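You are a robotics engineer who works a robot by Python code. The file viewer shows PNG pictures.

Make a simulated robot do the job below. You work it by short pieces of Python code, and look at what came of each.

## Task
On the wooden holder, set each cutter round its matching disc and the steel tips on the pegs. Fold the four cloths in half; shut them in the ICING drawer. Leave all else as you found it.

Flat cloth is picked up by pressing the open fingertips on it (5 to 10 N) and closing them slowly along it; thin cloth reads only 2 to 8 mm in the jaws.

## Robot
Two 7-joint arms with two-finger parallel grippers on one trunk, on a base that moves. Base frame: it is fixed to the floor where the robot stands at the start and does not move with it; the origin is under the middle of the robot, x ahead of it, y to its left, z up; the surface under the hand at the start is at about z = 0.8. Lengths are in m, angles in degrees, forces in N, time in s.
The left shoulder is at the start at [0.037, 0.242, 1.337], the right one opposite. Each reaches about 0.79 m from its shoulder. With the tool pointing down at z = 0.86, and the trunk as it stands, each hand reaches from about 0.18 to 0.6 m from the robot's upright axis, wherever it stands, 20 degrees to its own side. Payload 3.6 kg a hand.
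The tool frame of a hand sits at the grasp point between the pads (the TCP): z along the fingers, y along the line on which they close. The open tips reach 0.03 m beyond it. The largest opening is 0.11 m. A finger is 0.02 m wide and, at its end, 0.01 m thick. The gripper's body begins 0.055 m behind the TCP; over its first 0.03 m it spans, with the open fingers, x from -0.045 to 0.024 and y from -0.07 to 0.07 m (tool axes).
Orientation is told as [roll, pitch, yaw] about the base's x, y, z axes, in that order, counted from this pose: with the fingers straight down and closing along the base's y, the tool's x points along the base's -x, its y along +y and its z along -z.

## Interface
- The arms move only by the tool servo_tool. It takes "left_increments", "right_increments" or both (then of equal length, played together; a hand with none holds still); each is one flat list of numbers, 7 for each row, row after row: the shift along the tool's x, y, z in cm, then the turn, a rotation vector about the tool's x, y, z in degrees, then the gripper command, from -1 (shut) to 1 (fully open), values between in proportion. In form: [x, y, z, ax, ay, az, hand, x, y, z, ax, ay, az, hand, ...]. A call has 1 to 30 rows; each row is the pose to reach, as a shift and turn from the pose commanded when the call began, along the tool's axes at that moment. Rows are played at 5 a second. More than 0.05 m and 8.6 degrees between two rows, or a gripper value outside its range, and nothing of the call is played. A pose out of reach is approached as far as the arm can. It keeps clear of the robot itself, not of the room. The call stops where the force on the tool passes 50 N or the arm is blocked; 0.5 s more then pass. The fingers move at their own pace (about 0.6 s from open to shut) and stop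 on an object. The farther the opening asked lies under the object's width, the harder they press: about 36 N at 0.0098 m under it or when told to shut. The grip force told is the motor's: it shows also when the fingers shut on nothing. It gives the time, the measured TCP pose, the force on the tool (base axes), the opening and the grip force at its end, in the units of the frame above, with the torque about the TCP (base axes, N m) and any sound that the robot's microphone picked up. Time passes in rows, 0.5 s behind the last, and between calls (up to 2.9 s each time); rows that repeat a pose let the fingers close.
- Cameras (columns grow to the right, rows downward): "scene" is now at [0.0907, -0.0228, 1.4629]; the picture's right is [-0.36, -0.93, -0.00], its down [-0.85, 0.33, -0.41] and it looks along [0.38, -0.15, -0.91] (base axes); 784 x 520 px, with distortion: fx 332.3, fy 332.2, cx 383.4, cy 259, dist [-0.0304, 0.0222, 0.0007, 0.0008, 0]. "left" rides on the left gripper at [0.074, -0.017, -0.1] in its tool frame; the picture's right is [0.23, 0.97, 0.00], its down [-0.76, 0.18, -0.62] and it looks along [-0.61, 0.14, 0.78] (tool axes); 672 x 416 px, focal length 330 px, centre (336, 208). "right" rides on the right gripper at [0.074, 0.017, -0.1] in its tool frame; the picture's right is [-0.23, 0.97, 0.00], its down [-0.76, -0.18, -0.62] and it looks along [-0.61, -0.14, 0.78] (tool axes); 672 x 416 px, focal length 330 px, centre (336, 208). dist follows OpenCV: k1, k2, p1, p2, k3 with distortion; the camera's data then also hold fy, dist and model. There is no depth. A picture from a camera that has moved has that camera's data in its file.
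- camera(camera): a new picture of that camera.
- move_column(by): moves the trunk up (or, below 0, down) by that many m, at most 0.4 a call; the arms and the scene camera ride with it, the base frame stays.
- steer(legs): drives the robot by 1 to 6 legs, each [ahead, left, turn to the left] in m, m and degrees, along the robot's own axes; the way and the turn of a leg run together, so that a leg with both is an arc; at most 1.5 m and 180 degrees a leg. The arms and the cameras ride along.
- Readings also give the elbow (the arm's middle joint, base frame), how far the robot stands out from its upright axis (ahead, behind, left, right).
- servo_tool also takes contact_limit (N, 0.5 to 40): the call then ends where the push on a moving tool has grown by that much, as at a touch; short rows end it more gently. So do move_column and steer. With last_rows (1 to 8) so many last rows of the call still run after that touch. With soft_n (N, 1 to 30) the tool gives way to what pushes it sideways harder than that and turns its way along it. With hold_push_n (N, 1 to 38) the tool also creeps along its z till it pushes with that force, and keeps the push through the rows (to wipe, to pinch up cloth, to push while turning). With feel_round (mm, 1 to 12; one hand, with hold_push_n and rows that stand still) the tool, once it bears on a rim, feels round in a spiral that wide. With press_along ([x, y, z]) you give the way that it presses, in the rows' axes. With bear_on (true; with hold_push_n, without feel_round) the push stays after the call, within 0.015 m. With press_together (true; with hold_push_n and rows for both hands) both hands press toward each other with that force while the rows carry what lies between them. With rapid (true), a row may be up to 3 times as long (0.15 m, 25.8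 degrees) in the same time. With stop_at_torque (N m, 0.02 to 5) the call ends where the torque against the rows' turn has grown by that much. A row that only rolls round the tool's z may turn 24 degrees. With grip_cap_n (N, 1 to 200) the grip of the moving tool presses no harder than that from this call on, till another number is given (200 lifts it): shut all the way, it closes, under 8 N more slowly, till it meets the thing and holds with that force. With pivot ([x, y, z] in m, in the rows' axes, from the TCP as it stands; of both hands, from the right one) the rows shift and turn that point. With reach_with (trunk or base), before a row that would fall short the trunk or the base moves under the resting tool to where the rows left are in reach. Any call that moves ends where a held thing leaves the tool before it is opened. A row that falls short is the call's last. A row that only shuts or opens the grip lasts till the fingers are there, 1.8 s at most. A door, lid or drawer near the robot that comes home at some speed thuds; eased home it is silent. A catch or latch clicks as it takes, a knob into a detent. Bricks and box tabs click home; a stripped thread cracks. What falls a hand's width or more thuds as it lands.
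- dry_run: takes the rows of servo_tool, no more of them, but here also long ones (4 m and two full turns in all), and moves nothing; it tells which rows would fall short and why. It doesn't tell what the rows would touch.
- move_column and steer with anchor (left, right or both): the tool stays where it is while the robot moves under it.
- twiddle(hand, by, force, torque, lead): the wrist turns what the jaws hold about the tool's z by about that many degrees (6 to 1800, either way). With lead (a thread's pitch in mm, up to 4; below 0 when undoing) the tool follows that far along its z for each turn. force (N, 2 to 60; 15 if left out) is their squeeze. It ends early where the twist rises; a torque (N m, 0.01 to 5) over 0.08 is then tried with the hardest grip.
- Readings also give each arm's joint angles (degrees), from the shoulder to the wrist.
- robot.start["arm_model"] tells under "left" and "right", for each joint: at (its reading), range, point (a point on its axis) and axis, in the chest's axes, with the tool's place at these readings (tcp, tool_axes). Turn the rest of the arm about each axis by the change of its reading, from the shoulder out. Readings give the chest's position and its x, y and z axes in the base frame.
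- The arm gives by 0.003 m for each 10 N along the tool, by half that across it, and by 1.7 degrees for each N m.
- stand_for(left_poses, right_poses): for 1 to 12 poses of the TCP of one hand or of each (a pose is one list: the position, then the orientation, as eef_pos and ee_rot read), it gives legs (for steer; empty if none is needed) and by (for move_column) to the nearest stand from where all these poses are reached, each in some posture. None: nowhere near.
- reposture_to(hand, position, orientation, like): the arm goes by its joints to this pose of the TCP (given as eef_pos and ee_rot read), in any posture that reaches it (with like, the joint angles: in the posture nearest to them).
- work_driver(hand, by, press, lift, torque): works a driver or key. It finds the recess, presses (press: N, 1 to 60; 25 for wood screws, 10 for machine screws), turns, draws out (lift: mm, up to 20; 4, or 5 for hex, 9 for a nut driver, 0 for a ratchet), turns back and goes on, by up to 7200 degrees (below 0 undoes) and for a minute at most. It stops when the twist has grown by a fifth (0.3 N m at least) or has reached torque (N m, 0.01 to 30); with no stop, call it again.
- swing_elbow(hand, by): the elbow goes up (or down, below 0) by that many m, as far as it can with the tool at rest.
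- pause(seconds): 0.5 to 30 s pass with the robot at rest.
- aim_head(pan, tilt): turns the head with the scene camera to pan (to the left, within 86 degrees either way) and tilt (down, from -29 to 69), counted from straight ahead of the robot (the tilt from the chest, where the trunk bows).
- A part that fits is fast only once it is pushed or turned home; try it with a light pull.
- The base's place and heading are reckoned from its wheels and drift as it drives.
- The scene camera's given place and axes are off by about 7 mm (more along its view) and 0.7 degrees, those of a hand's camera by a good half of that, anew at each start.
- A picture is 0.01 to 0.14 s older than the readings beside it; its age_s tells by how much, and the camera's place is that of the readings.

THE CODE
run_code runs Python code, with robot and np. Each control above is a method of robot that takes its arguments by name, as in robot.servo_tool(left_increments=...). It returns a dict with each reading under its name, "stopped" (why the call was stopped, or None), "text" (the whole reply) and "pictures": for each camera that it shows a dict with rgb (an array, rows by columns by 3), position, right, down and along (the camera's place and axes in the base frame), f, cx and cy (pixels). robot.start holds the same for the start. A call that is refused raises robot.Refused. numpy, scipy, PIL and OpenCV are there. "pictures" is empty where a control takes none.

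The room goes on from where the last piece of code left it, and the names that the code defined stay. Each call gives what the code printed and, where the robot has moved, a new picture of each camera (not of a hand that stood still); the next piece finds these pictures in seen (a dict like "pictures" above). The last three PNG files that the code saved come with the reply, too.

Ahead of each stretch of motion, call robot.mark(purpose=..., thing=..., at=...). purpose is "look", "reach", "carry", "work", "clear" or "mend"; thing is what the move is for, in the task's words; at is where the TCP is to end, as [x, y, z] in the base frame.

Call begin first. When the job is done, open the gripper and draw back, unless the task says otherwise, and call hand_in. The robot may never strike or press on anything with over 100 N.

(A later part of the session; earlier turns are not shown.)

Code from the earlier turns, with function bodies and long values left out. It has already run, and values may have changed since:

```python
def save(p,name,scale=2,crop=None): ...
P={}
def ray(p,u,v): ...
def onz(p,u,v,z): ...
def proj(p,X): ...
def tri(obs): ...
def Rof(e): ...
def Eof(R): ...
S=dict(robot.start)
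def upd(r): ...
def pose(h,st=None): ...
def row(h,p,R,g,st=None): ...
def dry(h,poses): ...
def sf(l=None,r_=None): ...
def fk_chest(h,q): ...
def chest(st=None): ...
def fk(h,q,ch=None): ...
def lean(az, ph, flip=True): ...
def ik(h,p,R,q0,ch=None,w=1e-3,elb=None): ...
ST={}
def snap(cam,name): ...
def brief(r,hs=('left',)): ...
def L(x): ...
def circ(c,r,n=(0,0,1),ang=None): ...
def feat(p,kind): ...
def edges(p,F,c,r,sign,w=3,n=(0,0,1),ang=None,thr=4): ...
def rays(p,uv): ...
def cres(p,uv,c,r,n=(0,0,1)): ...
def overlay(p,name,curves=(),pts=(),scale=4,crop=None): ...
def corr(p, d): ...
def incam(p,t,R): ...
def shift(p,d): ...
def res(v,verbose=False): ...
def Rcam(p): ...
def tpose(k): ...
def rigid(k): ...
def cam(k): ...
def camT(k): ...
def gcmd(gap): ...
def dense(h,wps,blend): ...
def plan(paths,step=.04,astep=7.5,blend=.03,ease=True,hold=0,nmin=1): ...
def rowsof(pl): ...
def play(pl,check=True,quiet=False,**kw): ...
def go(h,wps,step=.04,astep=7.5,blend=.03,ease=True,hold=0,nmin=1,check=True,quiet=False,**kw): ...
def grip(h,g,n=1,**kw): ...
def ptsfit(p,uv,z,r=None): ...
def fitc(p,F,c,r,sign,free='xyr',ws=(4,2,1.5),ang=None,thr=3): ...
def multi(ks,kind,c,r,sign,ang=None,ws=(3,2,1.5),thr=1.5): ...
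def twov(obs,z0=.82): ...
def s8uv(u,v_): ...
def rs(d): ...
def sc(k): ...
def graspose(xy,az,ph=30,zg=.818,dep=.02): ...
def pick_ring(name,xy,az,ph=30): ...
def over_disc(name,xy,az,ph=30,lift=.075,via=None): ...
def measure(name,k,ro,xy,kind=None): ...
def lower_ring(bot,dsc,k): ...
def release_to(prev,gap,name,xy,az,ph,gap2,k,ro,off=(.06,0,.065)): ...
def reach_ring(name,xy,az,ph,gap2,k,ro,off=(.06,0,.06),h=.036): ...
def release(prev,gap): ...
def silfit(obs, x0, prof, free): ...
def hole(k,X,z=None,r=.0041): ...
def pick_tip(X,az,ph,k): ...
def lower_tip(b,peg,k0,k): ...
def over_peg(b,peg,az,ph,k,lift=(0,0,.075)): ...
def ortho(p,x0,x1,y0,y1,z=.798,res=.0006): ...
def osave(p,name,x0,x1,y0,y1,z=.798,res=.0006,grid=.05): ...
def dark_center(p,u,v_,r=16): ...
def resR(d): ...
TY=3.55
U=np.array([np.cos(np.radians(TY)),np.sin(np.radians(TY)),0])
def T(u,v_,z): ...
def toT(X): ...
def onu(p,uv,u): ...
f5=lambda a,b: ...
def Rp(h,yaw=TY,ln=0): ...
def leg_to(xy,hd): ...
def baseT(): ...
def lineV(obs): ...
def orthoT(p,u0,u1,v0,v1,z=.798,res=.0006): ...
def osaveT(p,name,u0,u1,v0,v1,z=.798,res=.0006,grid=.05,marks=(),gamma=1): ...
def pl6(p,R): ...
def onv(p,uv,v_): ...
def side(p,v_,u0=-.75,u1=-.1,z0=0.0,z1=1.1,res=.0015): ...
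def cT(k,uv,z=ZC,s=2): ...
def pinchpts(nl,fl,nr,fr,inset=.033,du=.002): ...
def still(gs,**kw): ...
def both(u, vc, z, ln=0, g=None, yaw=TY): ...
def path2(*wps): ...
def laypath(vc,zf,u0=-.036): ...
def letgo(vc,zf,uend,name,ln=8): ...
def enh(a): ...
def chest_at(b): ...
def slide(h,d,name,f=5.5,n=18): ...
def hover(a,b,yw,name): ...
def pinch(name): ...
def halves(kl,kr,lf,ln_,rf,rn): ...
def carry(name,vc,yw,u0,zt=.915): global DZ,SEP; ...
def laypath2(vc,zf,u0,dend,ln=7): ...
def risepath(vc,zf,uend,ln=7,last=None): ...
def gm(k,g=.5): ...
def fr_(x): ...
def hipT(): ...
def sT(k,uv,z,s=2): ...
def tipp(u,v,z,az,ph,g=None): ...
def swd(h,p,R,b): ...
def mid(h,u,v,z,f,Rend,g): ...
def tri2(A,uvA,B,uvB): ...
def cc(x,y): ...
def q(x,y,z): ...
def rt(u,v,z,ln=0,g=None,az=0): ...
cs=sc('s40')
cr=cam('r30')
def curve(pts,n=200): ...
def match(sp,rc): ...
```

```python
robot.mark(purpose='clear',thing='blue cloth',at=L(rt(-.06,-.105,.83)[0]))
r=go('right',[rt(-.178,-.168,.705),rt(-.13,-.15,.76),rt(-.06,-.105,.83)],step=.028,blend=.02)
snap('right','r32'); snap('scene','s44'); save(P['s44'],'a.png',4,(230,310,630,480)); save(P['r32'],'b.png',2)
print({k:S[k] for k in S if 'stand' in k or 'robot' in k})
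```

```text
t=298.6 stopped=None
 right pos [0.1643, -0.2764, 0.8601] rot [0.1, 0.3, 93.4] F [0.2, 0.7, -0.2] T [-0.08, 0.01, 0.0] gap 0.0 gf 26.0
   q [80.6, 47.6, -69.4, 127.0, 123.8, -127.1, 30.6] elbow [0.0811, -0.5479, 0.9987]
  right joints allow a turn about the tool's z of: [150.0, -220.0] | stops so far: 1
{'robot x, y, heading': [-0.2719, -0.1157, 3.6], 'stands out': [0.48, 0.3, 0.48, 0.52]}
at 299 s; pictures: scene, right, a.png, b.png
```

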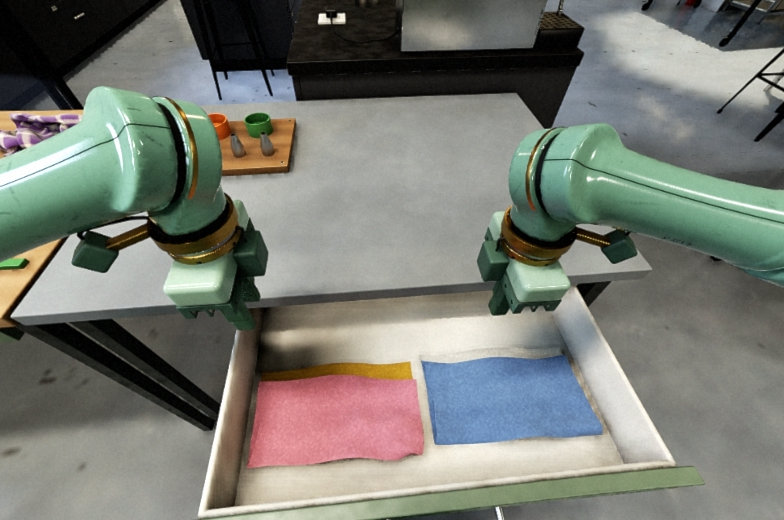

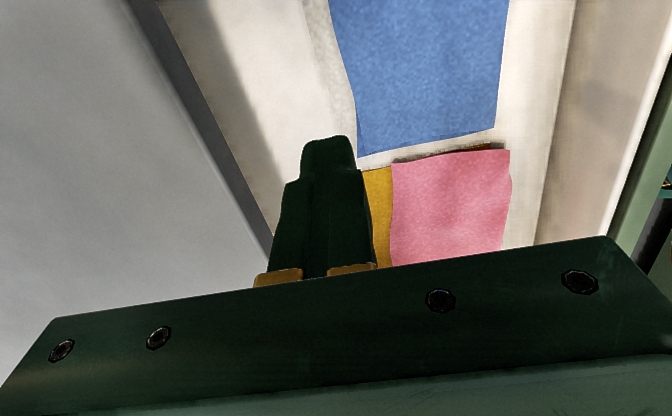

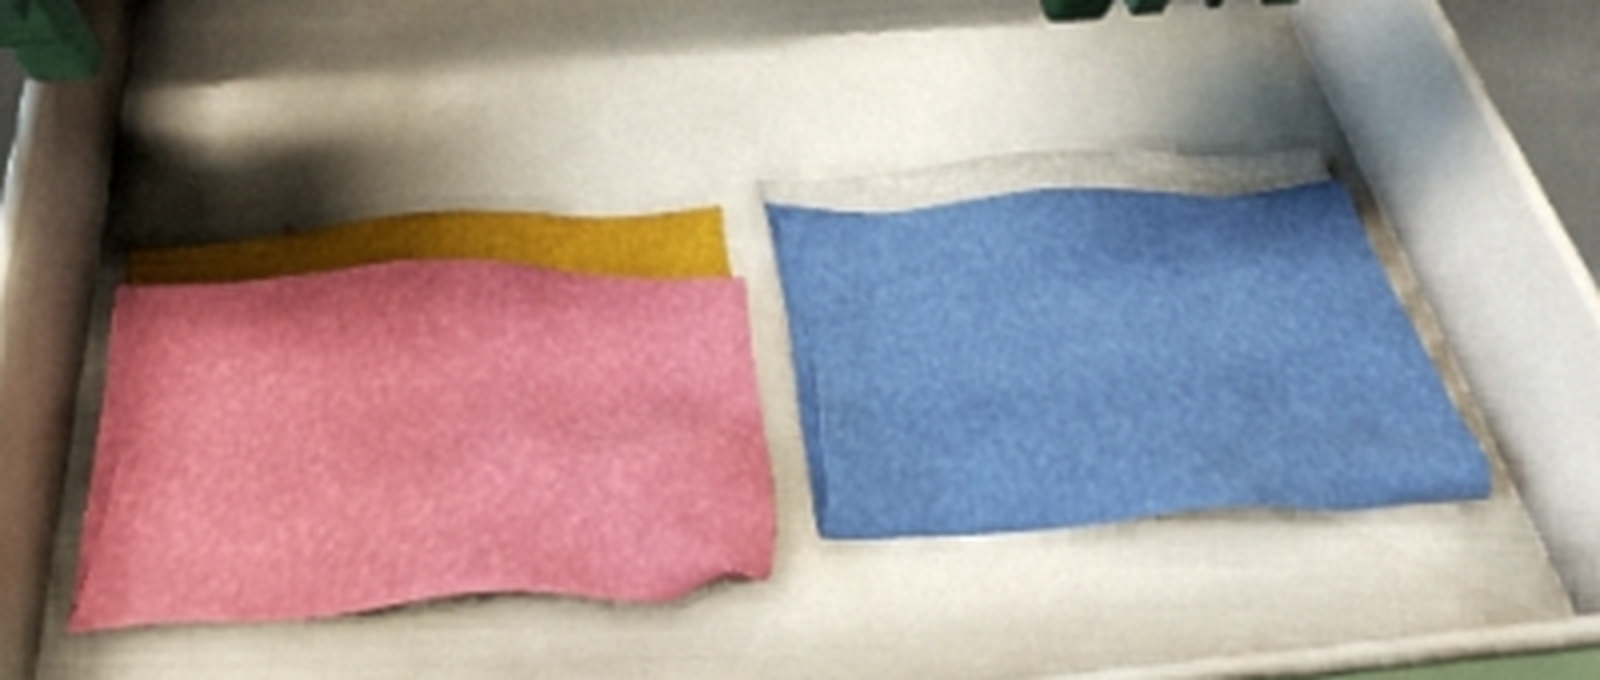

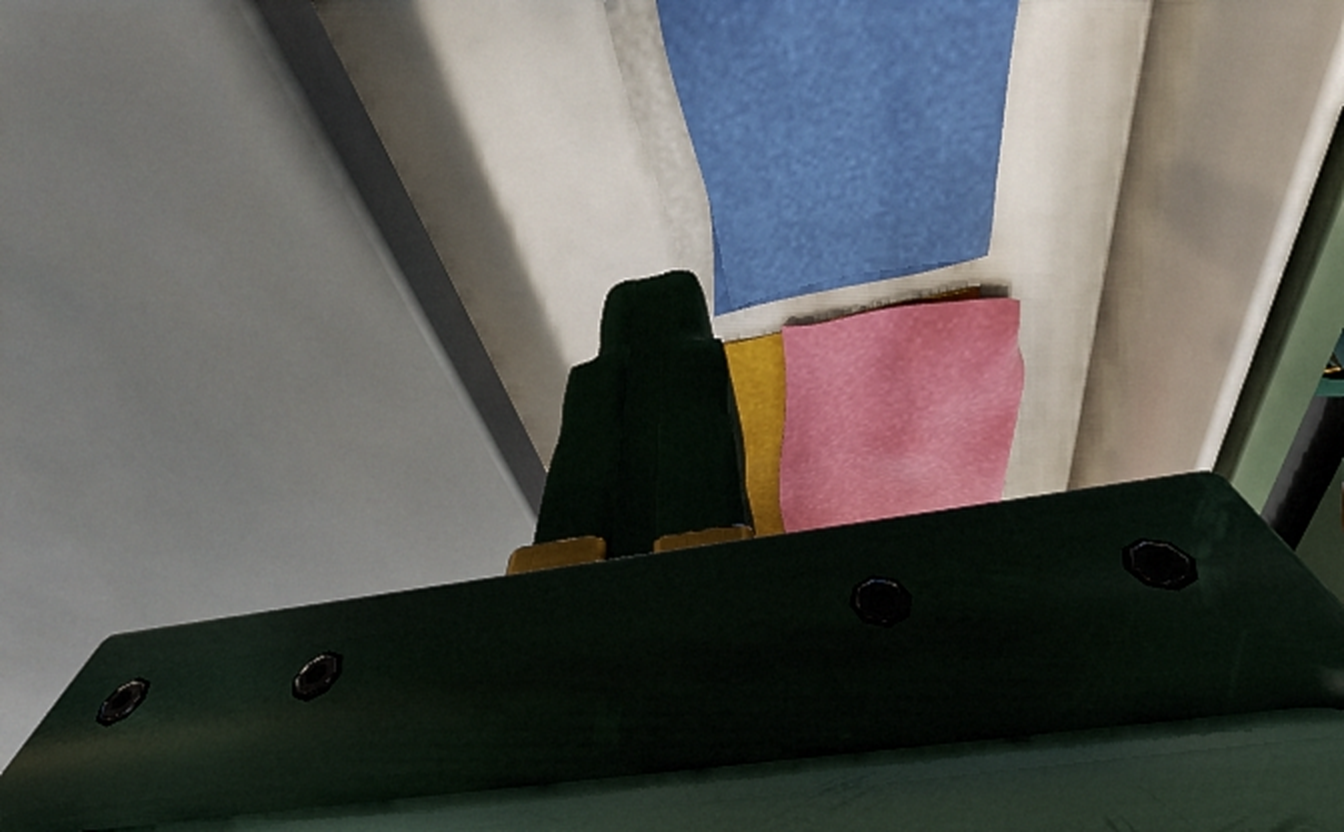

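```python
cs=sc('s44'); cr=cam('r32')
print('pink nr',tri2(cs,cc(770,578),cr,(1019/2,300/2)),'pink fr',tri2(cs,cc(745,279),cr,(781/2,325/2)))
print('blue nl',tri2(cs,cc(820,538),cr,(989/2,254/2)),'blue fl',tri2(cs,cc(766,203),cr,(714/2,316/2)))
for p in [(775,500),(762,410),(752,340)]:
    print(p,min((tri2(cs,cc(*p),cr,tuple(x/2))[::-1] for x in curve([(781,325),(815,325),(860,314),(920,302),(980,298),(1019,300)])),key=lambda a:a[0]))
save(P['r32'],'a.png',7,(340,110,540,220))
print(sorted(set(tuple(np.round(v['robot x, y, heading'],2)) for v in ST.values() if 'robot x, y, heading' in v)))
```

```text
pink nr (array([-0.2033,  0.0102,  0.6753]), 0.0013) pink fr (array([-0.0928,  0.0021,  0.6679]), 0.0003)
blue nl (array([-0.1912, -0.0119,  0.6662]), 0.0024) blue fl (array([-0.0615, -0.0116,  0.6695]), 0.0009)
(775, 500) (0.0001, array([-0.1774,  0.0043,  0.6732]))
(762, 410) (0.0002, array([-0.145 ,  0.0035,  0.6701]))
(752, 340) (0.0002, array([-0.1185,  0.0034,  0.6711]))
[(np.float64(-0.29), np.float64(0.0), np.float64(-0.3)), (np.float64(-0.27), np.float64(-0.42), np.float64(3.2)), (np.float64(-0.27), np.float64(-0.12), np.float64(3.6)), (np.float64(-0.27), np.float64(-0.12), np.float64(3.7)), (np.float64(-0.24), np.float64(-0.39), np.float64(3.7)), (np.float64(-0.24), np.float64(-0.39), np.float64(3.8)), (np.float64(-0.0), np.float64(0.0), np.float64(0.1))]
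at 299 s; pictures: a.png
```

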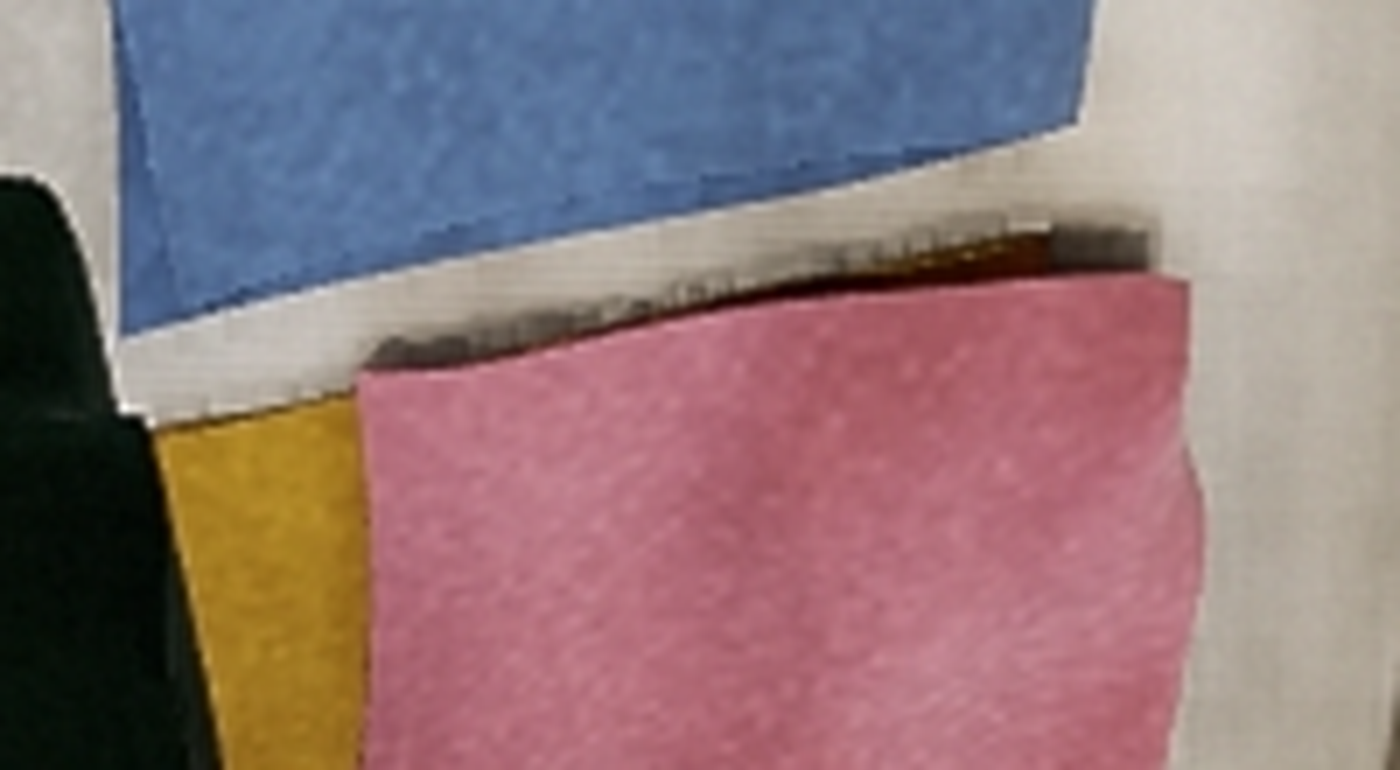

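```python
last=None
for k,v in ST.items():
    if 'robot x, y, heading' in v:
        x,y,h=v['robot x, y, heading']; key=(tuple(np.round(toT(np.array([x,y,0]))[:2],3)),round(v['chest position'][2],2))
        if key!=last: print(k,v.get('clock'),key)
        last=key
print([k for k in P])
ch=chest_at(.07); print(toT(ch[0]))
wps=[rt(-.06,-.105,.83),rt(-.2,-.15,.81),rt(-.285,-.17,.795,0),rt(-.29,-.17,.745,15),rt(-.27,-.17,.722,25),rt(-.18,-.165,.715,40),rt(-.08,-.16,.71,55),rt(.0,-.155,.706,68),rt(.052,-.155,.706,68)]
q=np.array(S['right_joint angles'])
for p,R,_ in wps:
    q,e1,e2,el=ik('right',p,R,q,ch); print(np.round(q),round(e1,4),toT(el),round(swd('right',p,R,.07),3))
```

```text
l1 12.8 ((np.float64(-0.208), np.float64(0.185)), 1.34)
l2 14.9 ((np.float64(-0.208), np.float64(0.185)), 1.24)
l0 0.0 ((np.float64(-0.208), np.float64(0.185)), 1.34)
l3 16.5 ((np.float64(-0.208), np.float64(0.185)), 1.24)
s10 65.0 ((np.float64(-0.208), np.float64(0.185)), 1.09)
l21 80.0 ((np.float64(-0.208), np.float64(0.185)), 1.24)
s12 114.8 ((np.float64(-0.5), np.float64(0.201)), 1.24)
s13 118.2 ((np.float64(-0.501), np.float64(-0.225)), 1.24)
l37 142.0 ((np.float64(-0.467), np.float64(-0.196)), 1.09)
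r8 169.5 ((np.float64(-0.467), np.float64(-0.196)), 1.02)
l42 170.6 ((np.float64(-0.467), np.float64(-0.196)), 1.04)
l43 181.3 ((np.float64(-0.467), np.float64(-0.196)), 1.09)
l50 217.0 ((np.float64(-0.485), np.float64(0.082)), 1.09)
s33 247.0 ((np.float64(-0.485), np.float64(0.082)), 1.05)
s35 258.8 ((np.float64(-0.485), np.float64(0.082)), 1.09)
['s0', 'l0', 'r0', 's1', 's2', 's3', 's4', 's5', 'l0b', 'l1', 's6', 'l2', 's7', 'l3', 'l4', 'l5', 's8', 'l6', 'l7', 'l8', 's9', 'l9', 'l10', 'l11', 'l12', 'l13', 'l14', 'l15', 'l16', 'l17', 's10', 'l18', 'l19', 'l20', 'l21', 'l22', 'l23', 'l24', 'l25', 'l26', 'l27', 'l28', 'l29', 'l30', 'l31', 'l32', 's11', 's12', 'r1', 'l33', 's13', 'l34', 'l35', 's14', 's15', 'l36', 'r2', 's16', 'l37', 'r3', 's17', 's18', 'l38', 'r4', 's19', 'l39', 'r5', 's20', 'l40', 'r6', 's21', 'l41', 'r7', 'r8', 's22', 'l42', 's23', 'r9', 'l43', 'r10', 's24', 's25', 'r11', 'l44', 'l45', 'r12', 's26', 'l46', 'r13', 's27', 'l47', 'r14', 'l48', 'r15', 's28', 'l49', 'r16', 'l50', 'r17', 's29', 'l51', 'r18', 's30', 'l52', 'r19', 's31', 's32', 'l53', 'r20', 's33', 'l54', 'r21', 's34', 'l55', 'r22', 's35', 'l56', 'r23', 'l57', 'r24', 'l58', 'r25', 's36', 's37', 'l59', 'r26', 's38', 'l60', 'r27', 's39', 'l61', 'r28', 's40', 'l62', 'r29', 's41', 'r30', 's42', 'r31', 's43', 'r32', 's44']
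[-0.4539  0.0825  1.2686]
[ 54.  39. -76.  99.  88. -99.  -2.] 0.0 [-0.2313 -0.3322  1.103 ] 0.436
[ 41.  56. -80. 124.  73. -93.   8.] 0.0 [-0.314  -0.4031  1.112 ] 0.333
[ 31.  64. -85. 133.  57. -87.  12.] 0.0 [-0.3607 -0.4274  1.1234] 0.293
[ 20.  61. -89. 127.  23. -77.  21.] 0.0 [-0.3882 -0.4192  1.0989] 0.322
[ 16.  58. -90. 119.   5. -73.  28.] 0.0 [-0.3959 -0.4086  1.0818] 0.353
[ 20.  52. -88. 108.  -9. -69.  33.] 0.0 [-0.3786 -0.3872  1.0599] 0.4
[ 25.  43. -87.  90. -25. -63.  42.] 0.0 [-0.3489 -0.3509  1.0348] 0.465
[ 30.  32. -88.  68. -42. -61.  59.] 0.0 [-0.3163 -0.299   1.013 ] 0.531
[ 35.  27. -89.  57. -43. -54.  61.] 0.0 [-0.2875 -0.2733  1.0151] 0.556
at 299 s; pictures: none, as the robot has not moved
```

```python
print('panel outer top',[sT('s44',uv,.766) for uv in [(1407,967),(1000,1007),(760,1032)]])
robot.mark(purpose='reach',thing='ICING drawer',at=L(rt(-.278,-.165,.718,25)[0]))
r=robot.move_column(by=.16,anchor='right'); brief(r,('left','right')); print(S['chest position']); print([l for l in r['text'].split('\n') if 'lean' in l or 'sound' in l or 'heard' in l])
snap('scene','s45'); save(P['s45'],'a.png',2)
def pt(up,ln,v=-.165,zc=.722): # up: place of the pushing edge of the fingertip
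    s_,c_=np.sin(np.radians(ln)),np.cos(np.radians(ln)); return rt(up-.01*c_,v,zc-.01*s_,ln,-1.)
appr=[rt(-.20,-.145,.815,0,-1.),rt(-.288,-.165,.80,4,-1.),rt(-.294,-.165,.755,16,-1.),pt(-.28,27)]
push=[pt(-.265,29),pt(-.18,43),pt(-.08,60),pt(-.005,75),pt(.026,76)]
print(robot.dry_run(**rowsof({'right':appr+push+[pt(.058,76)]}))['text'])
```

```text
panel outer top [array([-0.2714, -0.291 ]), array([-0.2708, -0.0563]), array([-0.2696,  0.0768])]
t=301.6 stopped=None
 left pos [0.1434, 0.0443, 1.0537] rot [0.0, 0.1, -86.4] F [-0.3, 0.1, 0.1] T [-0.02, -0.05, 0.0] gap 0.0281 gf 0.1
   q [98.5, 36.7, -93.6, 112.6, 124.9, -106.0, 19.5] elbow [0.0269, 0.309, 1.257]
 right pos [0.1641, -0.2766, 0.8587] rot [0.1, 0.4, 93.4] F [0.4, 0.6, -0.1] T [-0.04, 0.03, 0.0] gap 0.0 gf 26.5
   q [50.0, 38.4, -66.5, 102.7, 90.2, -109.8, 2.3] elbow [-0.0001, -0.514, 1.0671]
  stops so far: 1
[-0.2337, -0.1124, 1.247]
[]
every row is in reach
at 302 s; pictures: scene, left, a.png
```

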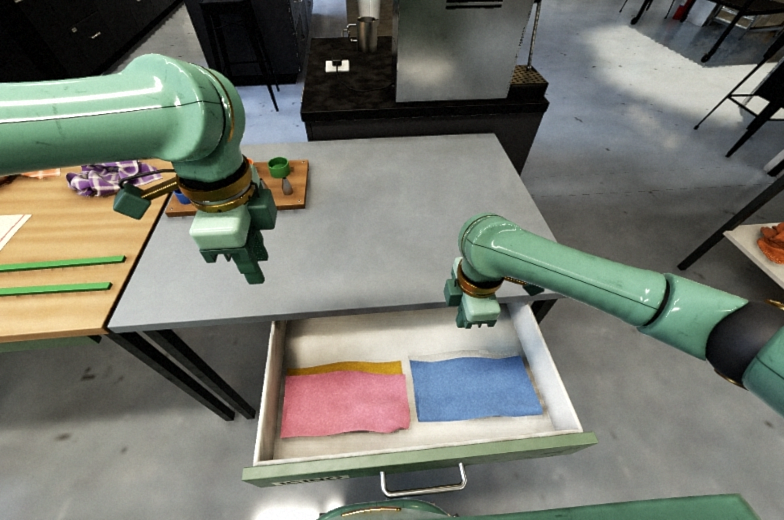

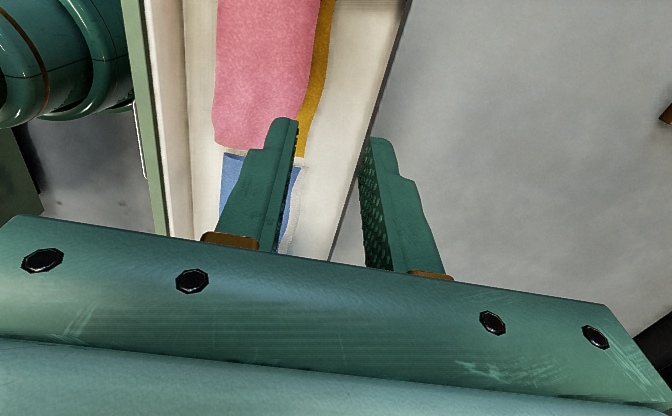

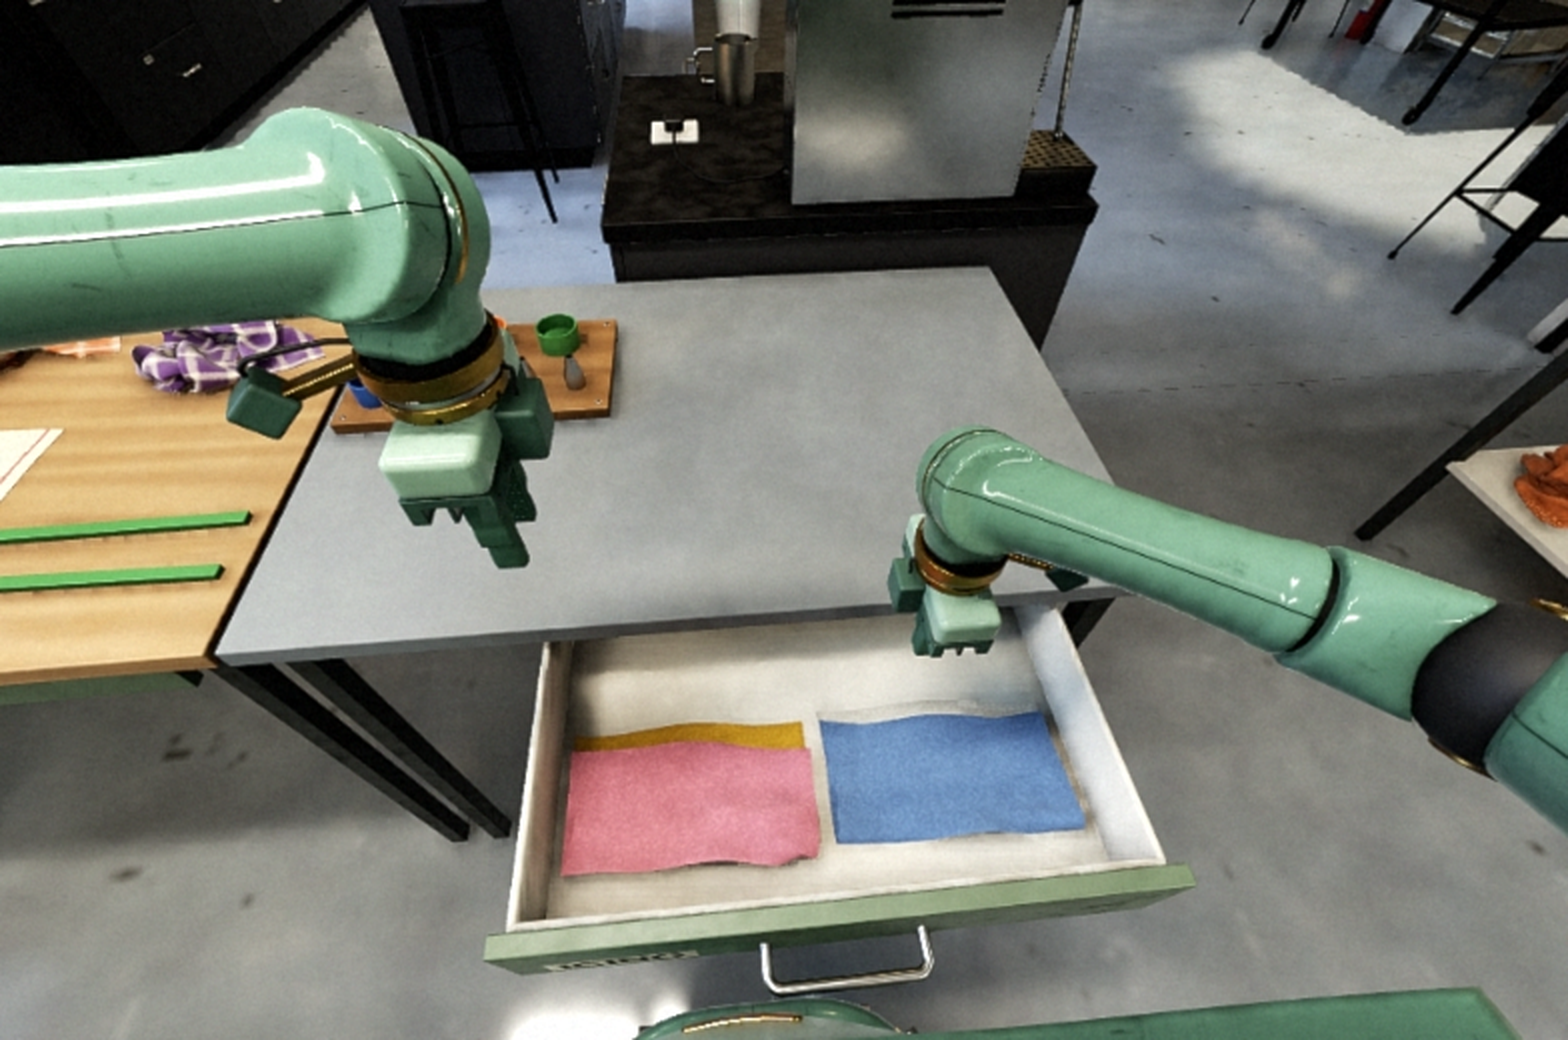

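```python
appr=[rt(-.20,-.145,.818,0,-1.),rt(-.293,-.165,.805,4,-1.),rt(-.298,-.165,.755,16,-1.),pt(-.282,27)]
r=go('right',appr,step=.028,blend=.02)
snap('right','r33'); snap('scene','s46'); save(P['r33'],'a.png',2)
```

```text
t=305.2 stopped=None
 right pos [-0.0766, -0.3511, 0.7448] rot [-27.0, -0.2, 93.7] F [0.6, 2.1, 1.1] T [-0.25, 0.13, -0.12] gap 0.0 gf 26.6
   q [4.9, 59.3, -81.6, 124.1, -1.4, -76.1, 26.8] elbow [-0.183, -0.6061, 1.0621]
  right joints allow a turn about the tool's z of: [260.0, -240.0] | stops so far: 1
at 305 s; pictures: scene, right, a.png
```

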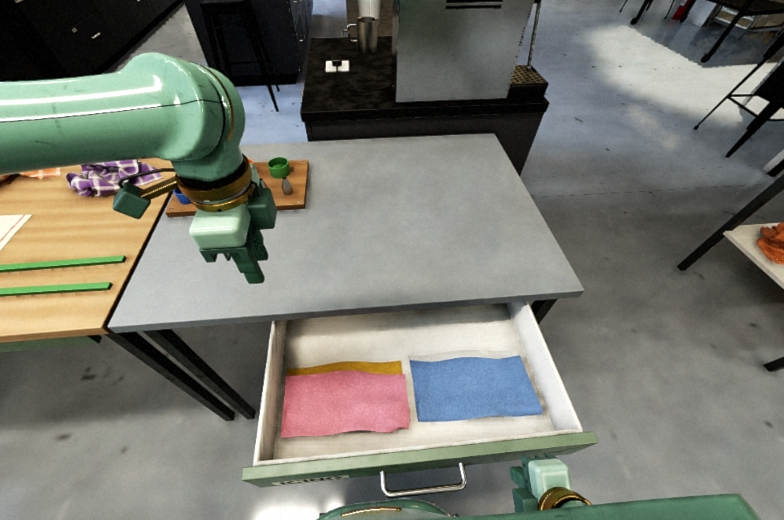

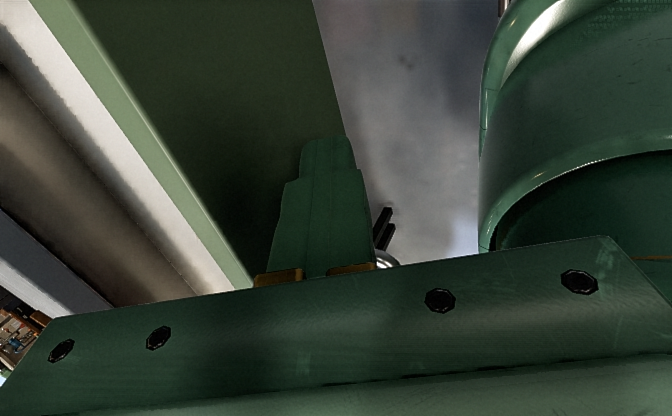

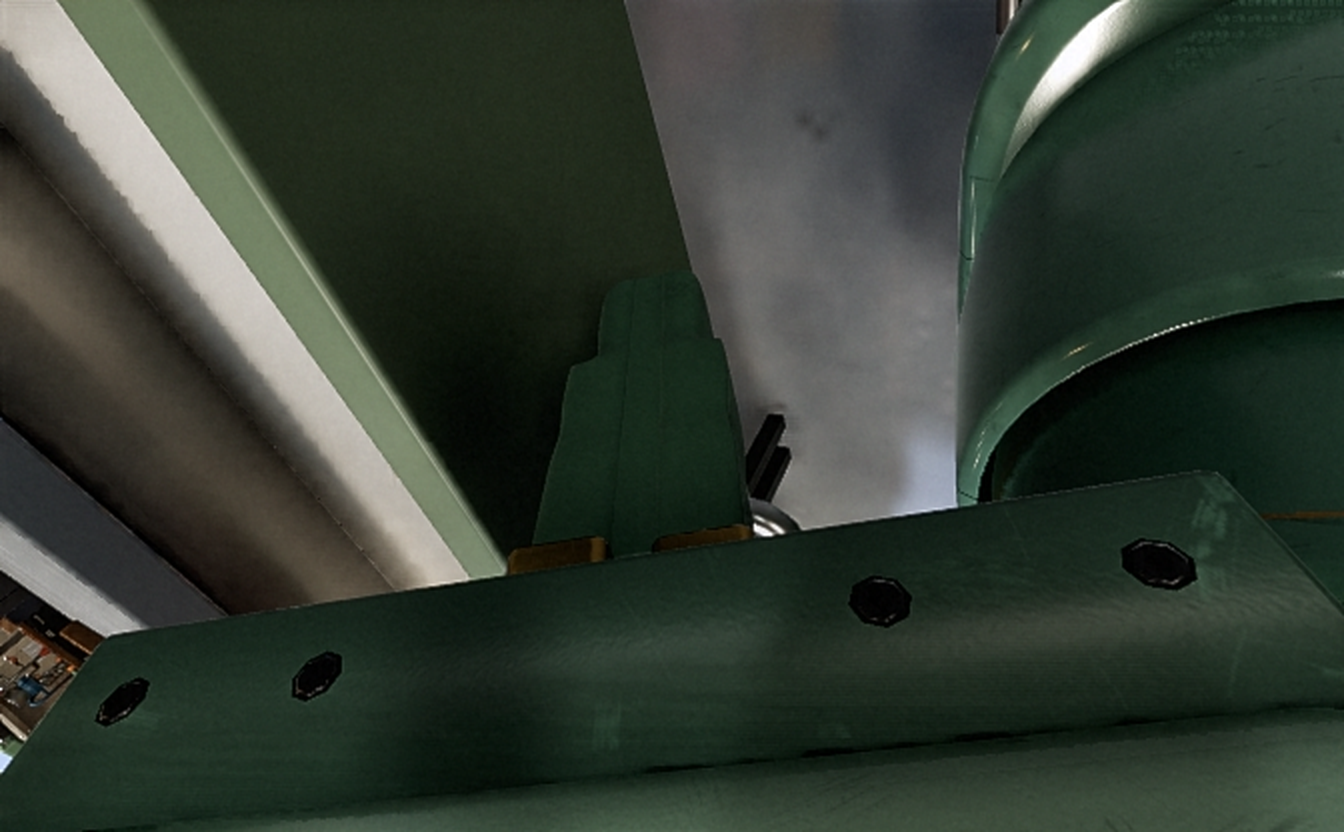

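```python
robot.mark(purpose='work',thing='ICING drawer',at=L(pt(.047,76)[0]))
push=[pt(-.265,29),pt(-.18,43),pt(-.08,60),pt(-.005,75),pt(.024,76)]
pl=plan({'right':push},step=.018,blend=.02)
pl['right']=[pt(-.276,27.5),pt(-.268,28.5)]+[w for w in pl['right'] if toT(w[0]+.03*w[1][:,2])[0]>-.268]
print(len(pl['right']),np.round([toT(w[0]+.03*w[1][:,2])[0] for w in pl['right']],3))
r=play(pl); print([l for l in r['text'].split('\n') if 'sound' in l or 'heard' in l or 'thud' in l or 'click' in l])
if not r['stopped'] and abs(np.array(S['right_force'])@U)<10:
    r=go('right',[pt(.060,76)],step=.004,ease=False,contact_limit=8)
    print([l for l in r['text'].split('\n') if 'sound' in l or 'heard' in l or 'thud' in l or 'click' in l])
print(toT(pose('right')[0]+.03*pose('right')[1][:,2]))
snap('right','r34'); snap('scene','s47'); save(P['r34'],'a.png',2); save(P['s47'],'b.png',2)
```

```text
20 [-0.285 -0.277 -0.263 -0.245 -0.227 -0.208 -0.191 -0.173 -0.155 -0.137
 -0.12  -0.102 -0.084 -0.067 -0.049 -0.032 -0.015  0.002  0.016  0.022]
t=309.6 stopped=None
 right pos [0.2198, -0.3333, 0.7199] rot [-75.8, 0.0, 93.6] F [-1.6, 4.8, 5.0] T [-0.16, 0.51, -0.44] gap 0.0 gf 26.3
   q [24.6, 31.7, -75.9, 66.4, -56.7, -59.7, 61.5] elbow [-0.0951, -0.486, 0.9831]
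  right joints allow a turn about the tool's z of: [110.0, -270.0] | stops so far: 1
[]
t=311.8 stopped=stopped in row 9 (right hand): the force on the tool changed by as much as was asked; the commanded pose now lies on the row's line, as far along as the tool got
 right pos [0.2443, -0.3319, 0.7194] rot [-76.3, 0.1, 93.5] F [-1.9, 3.3, 4.4] T [-0.14, 0.53, -0.47] gap 0.0 gf 26.4
   q [27.3, 29.1, -75.9, 60.9, -58.5, -57.0, 63.1] elbow [-0.0808, -0.4721, 0.9819]
  right joints allow a turn about the tool's z of: [110.0, -270.0] | heard: click | stops so far: 1 | stopped in row 9 (right hand): the force on the tool changed by as much as was asked; the commanded pose now lies on the row's line, as far along as the tool got
['heard: click']
[ 0.0464 -0.1653  0.7123]
at 312 s; pictures: scene, right, a.png, b.png
```

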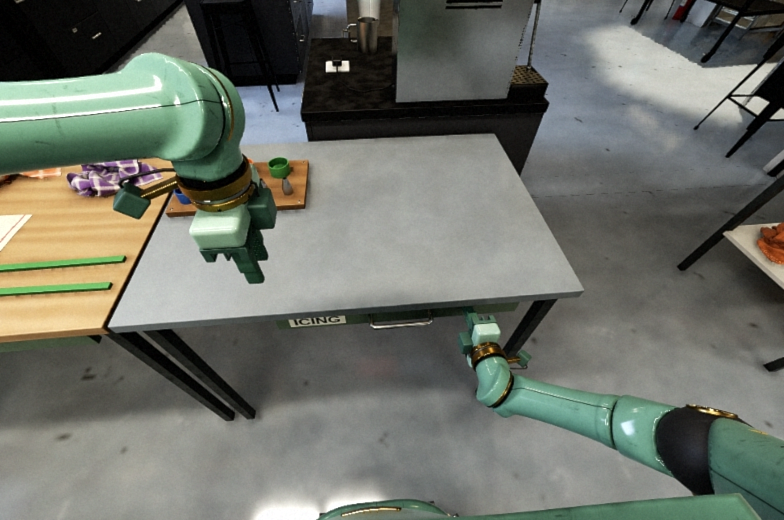

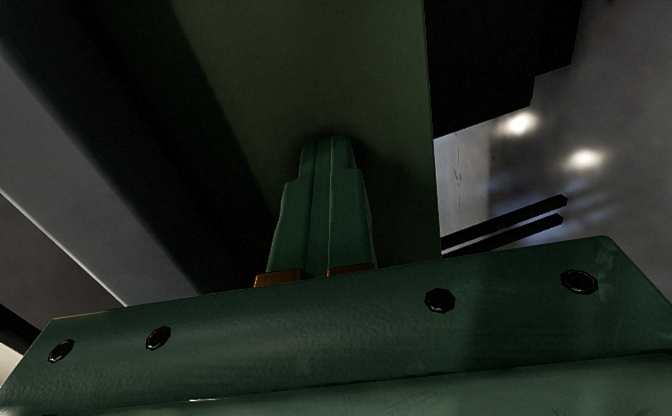

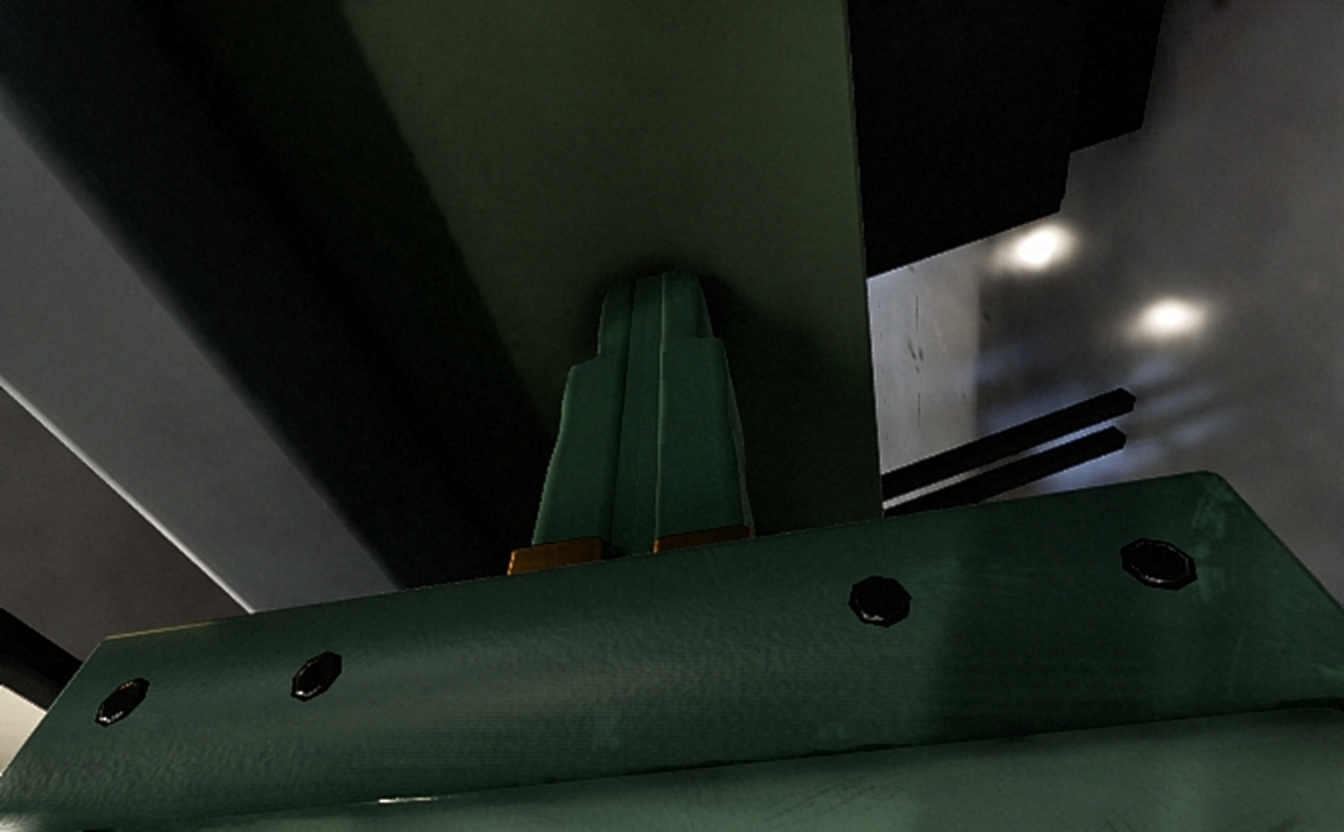

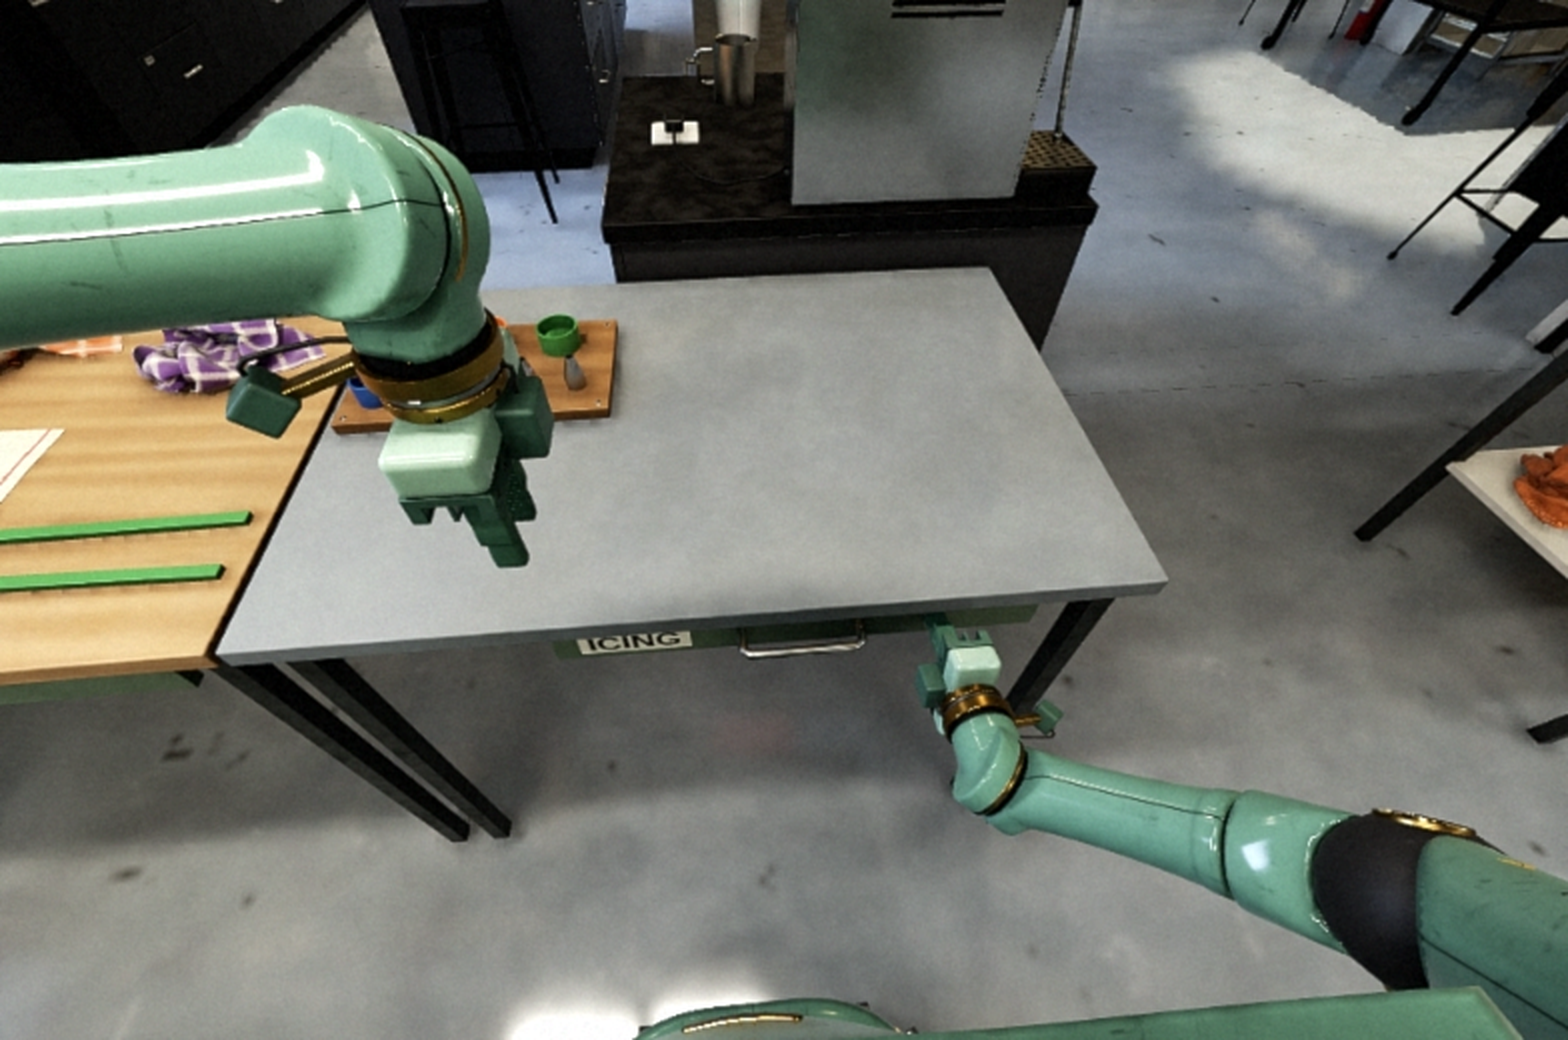

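```python
endR=rt(-.14,-.19,.76,50,1.)
robot.mark(purpose='clear',thing='ICING drawer',at=L(endR[0]))
Rl=Rp('left',TY,12); endL=(T(-.10,.40,.95),Rl,1.)
r=play(plan({'right':[rt(-.02,-.167,.716,74,-.6),endR],'left':[(pose('left')[0]+.25*(endL[0]-pose('left')[0]),Rp('left',TY,3),0.),endL]},step=.035,blend=.02))
snap('scene','s48'); save(P['s48'],'a.png',2); save(P['s48'],'b.png',7,(150,140,330,230))
print('bar',sT('s48',(800,653),.697))
```

```text
t=314.7 stopped=None
 right pos [0.0671, -0.3669, 0.7793] rot [-50.0, -0.3, 93.3] F [1.0, 3.2, 2.3] T [-0.27, 0.31, -0.3] gap 0.1098 gf 0.0
   q [10.6, 58.8, -72.5, 116.5, -17.7, -66.9, 29.8] elbow [-0.161, -0.603, 1.0621]
 left pos [0.0931, 0.224, 0.95] rot [12.2, 0.1, -86.6] F [-0.2, 0.2, 0.0] T [-0.04, -0.04, -0.01] gap 0.11 gf 0.1
   q [77.0, 73.6, -92.5, 127.9, 86.5, -84.1, -6.5] elbow [-0.1379, 0.4271, 1.2069]
  left joints allow a turn about the tool's z of: [160.0, -170.0] | right joints allow a turn about the tool's z of: [270.0, -240.0] | stops so far: 1
bar [0.0076 0.003 ]
at 315 s; pictures: scene, right, left, a.png, b.png
```

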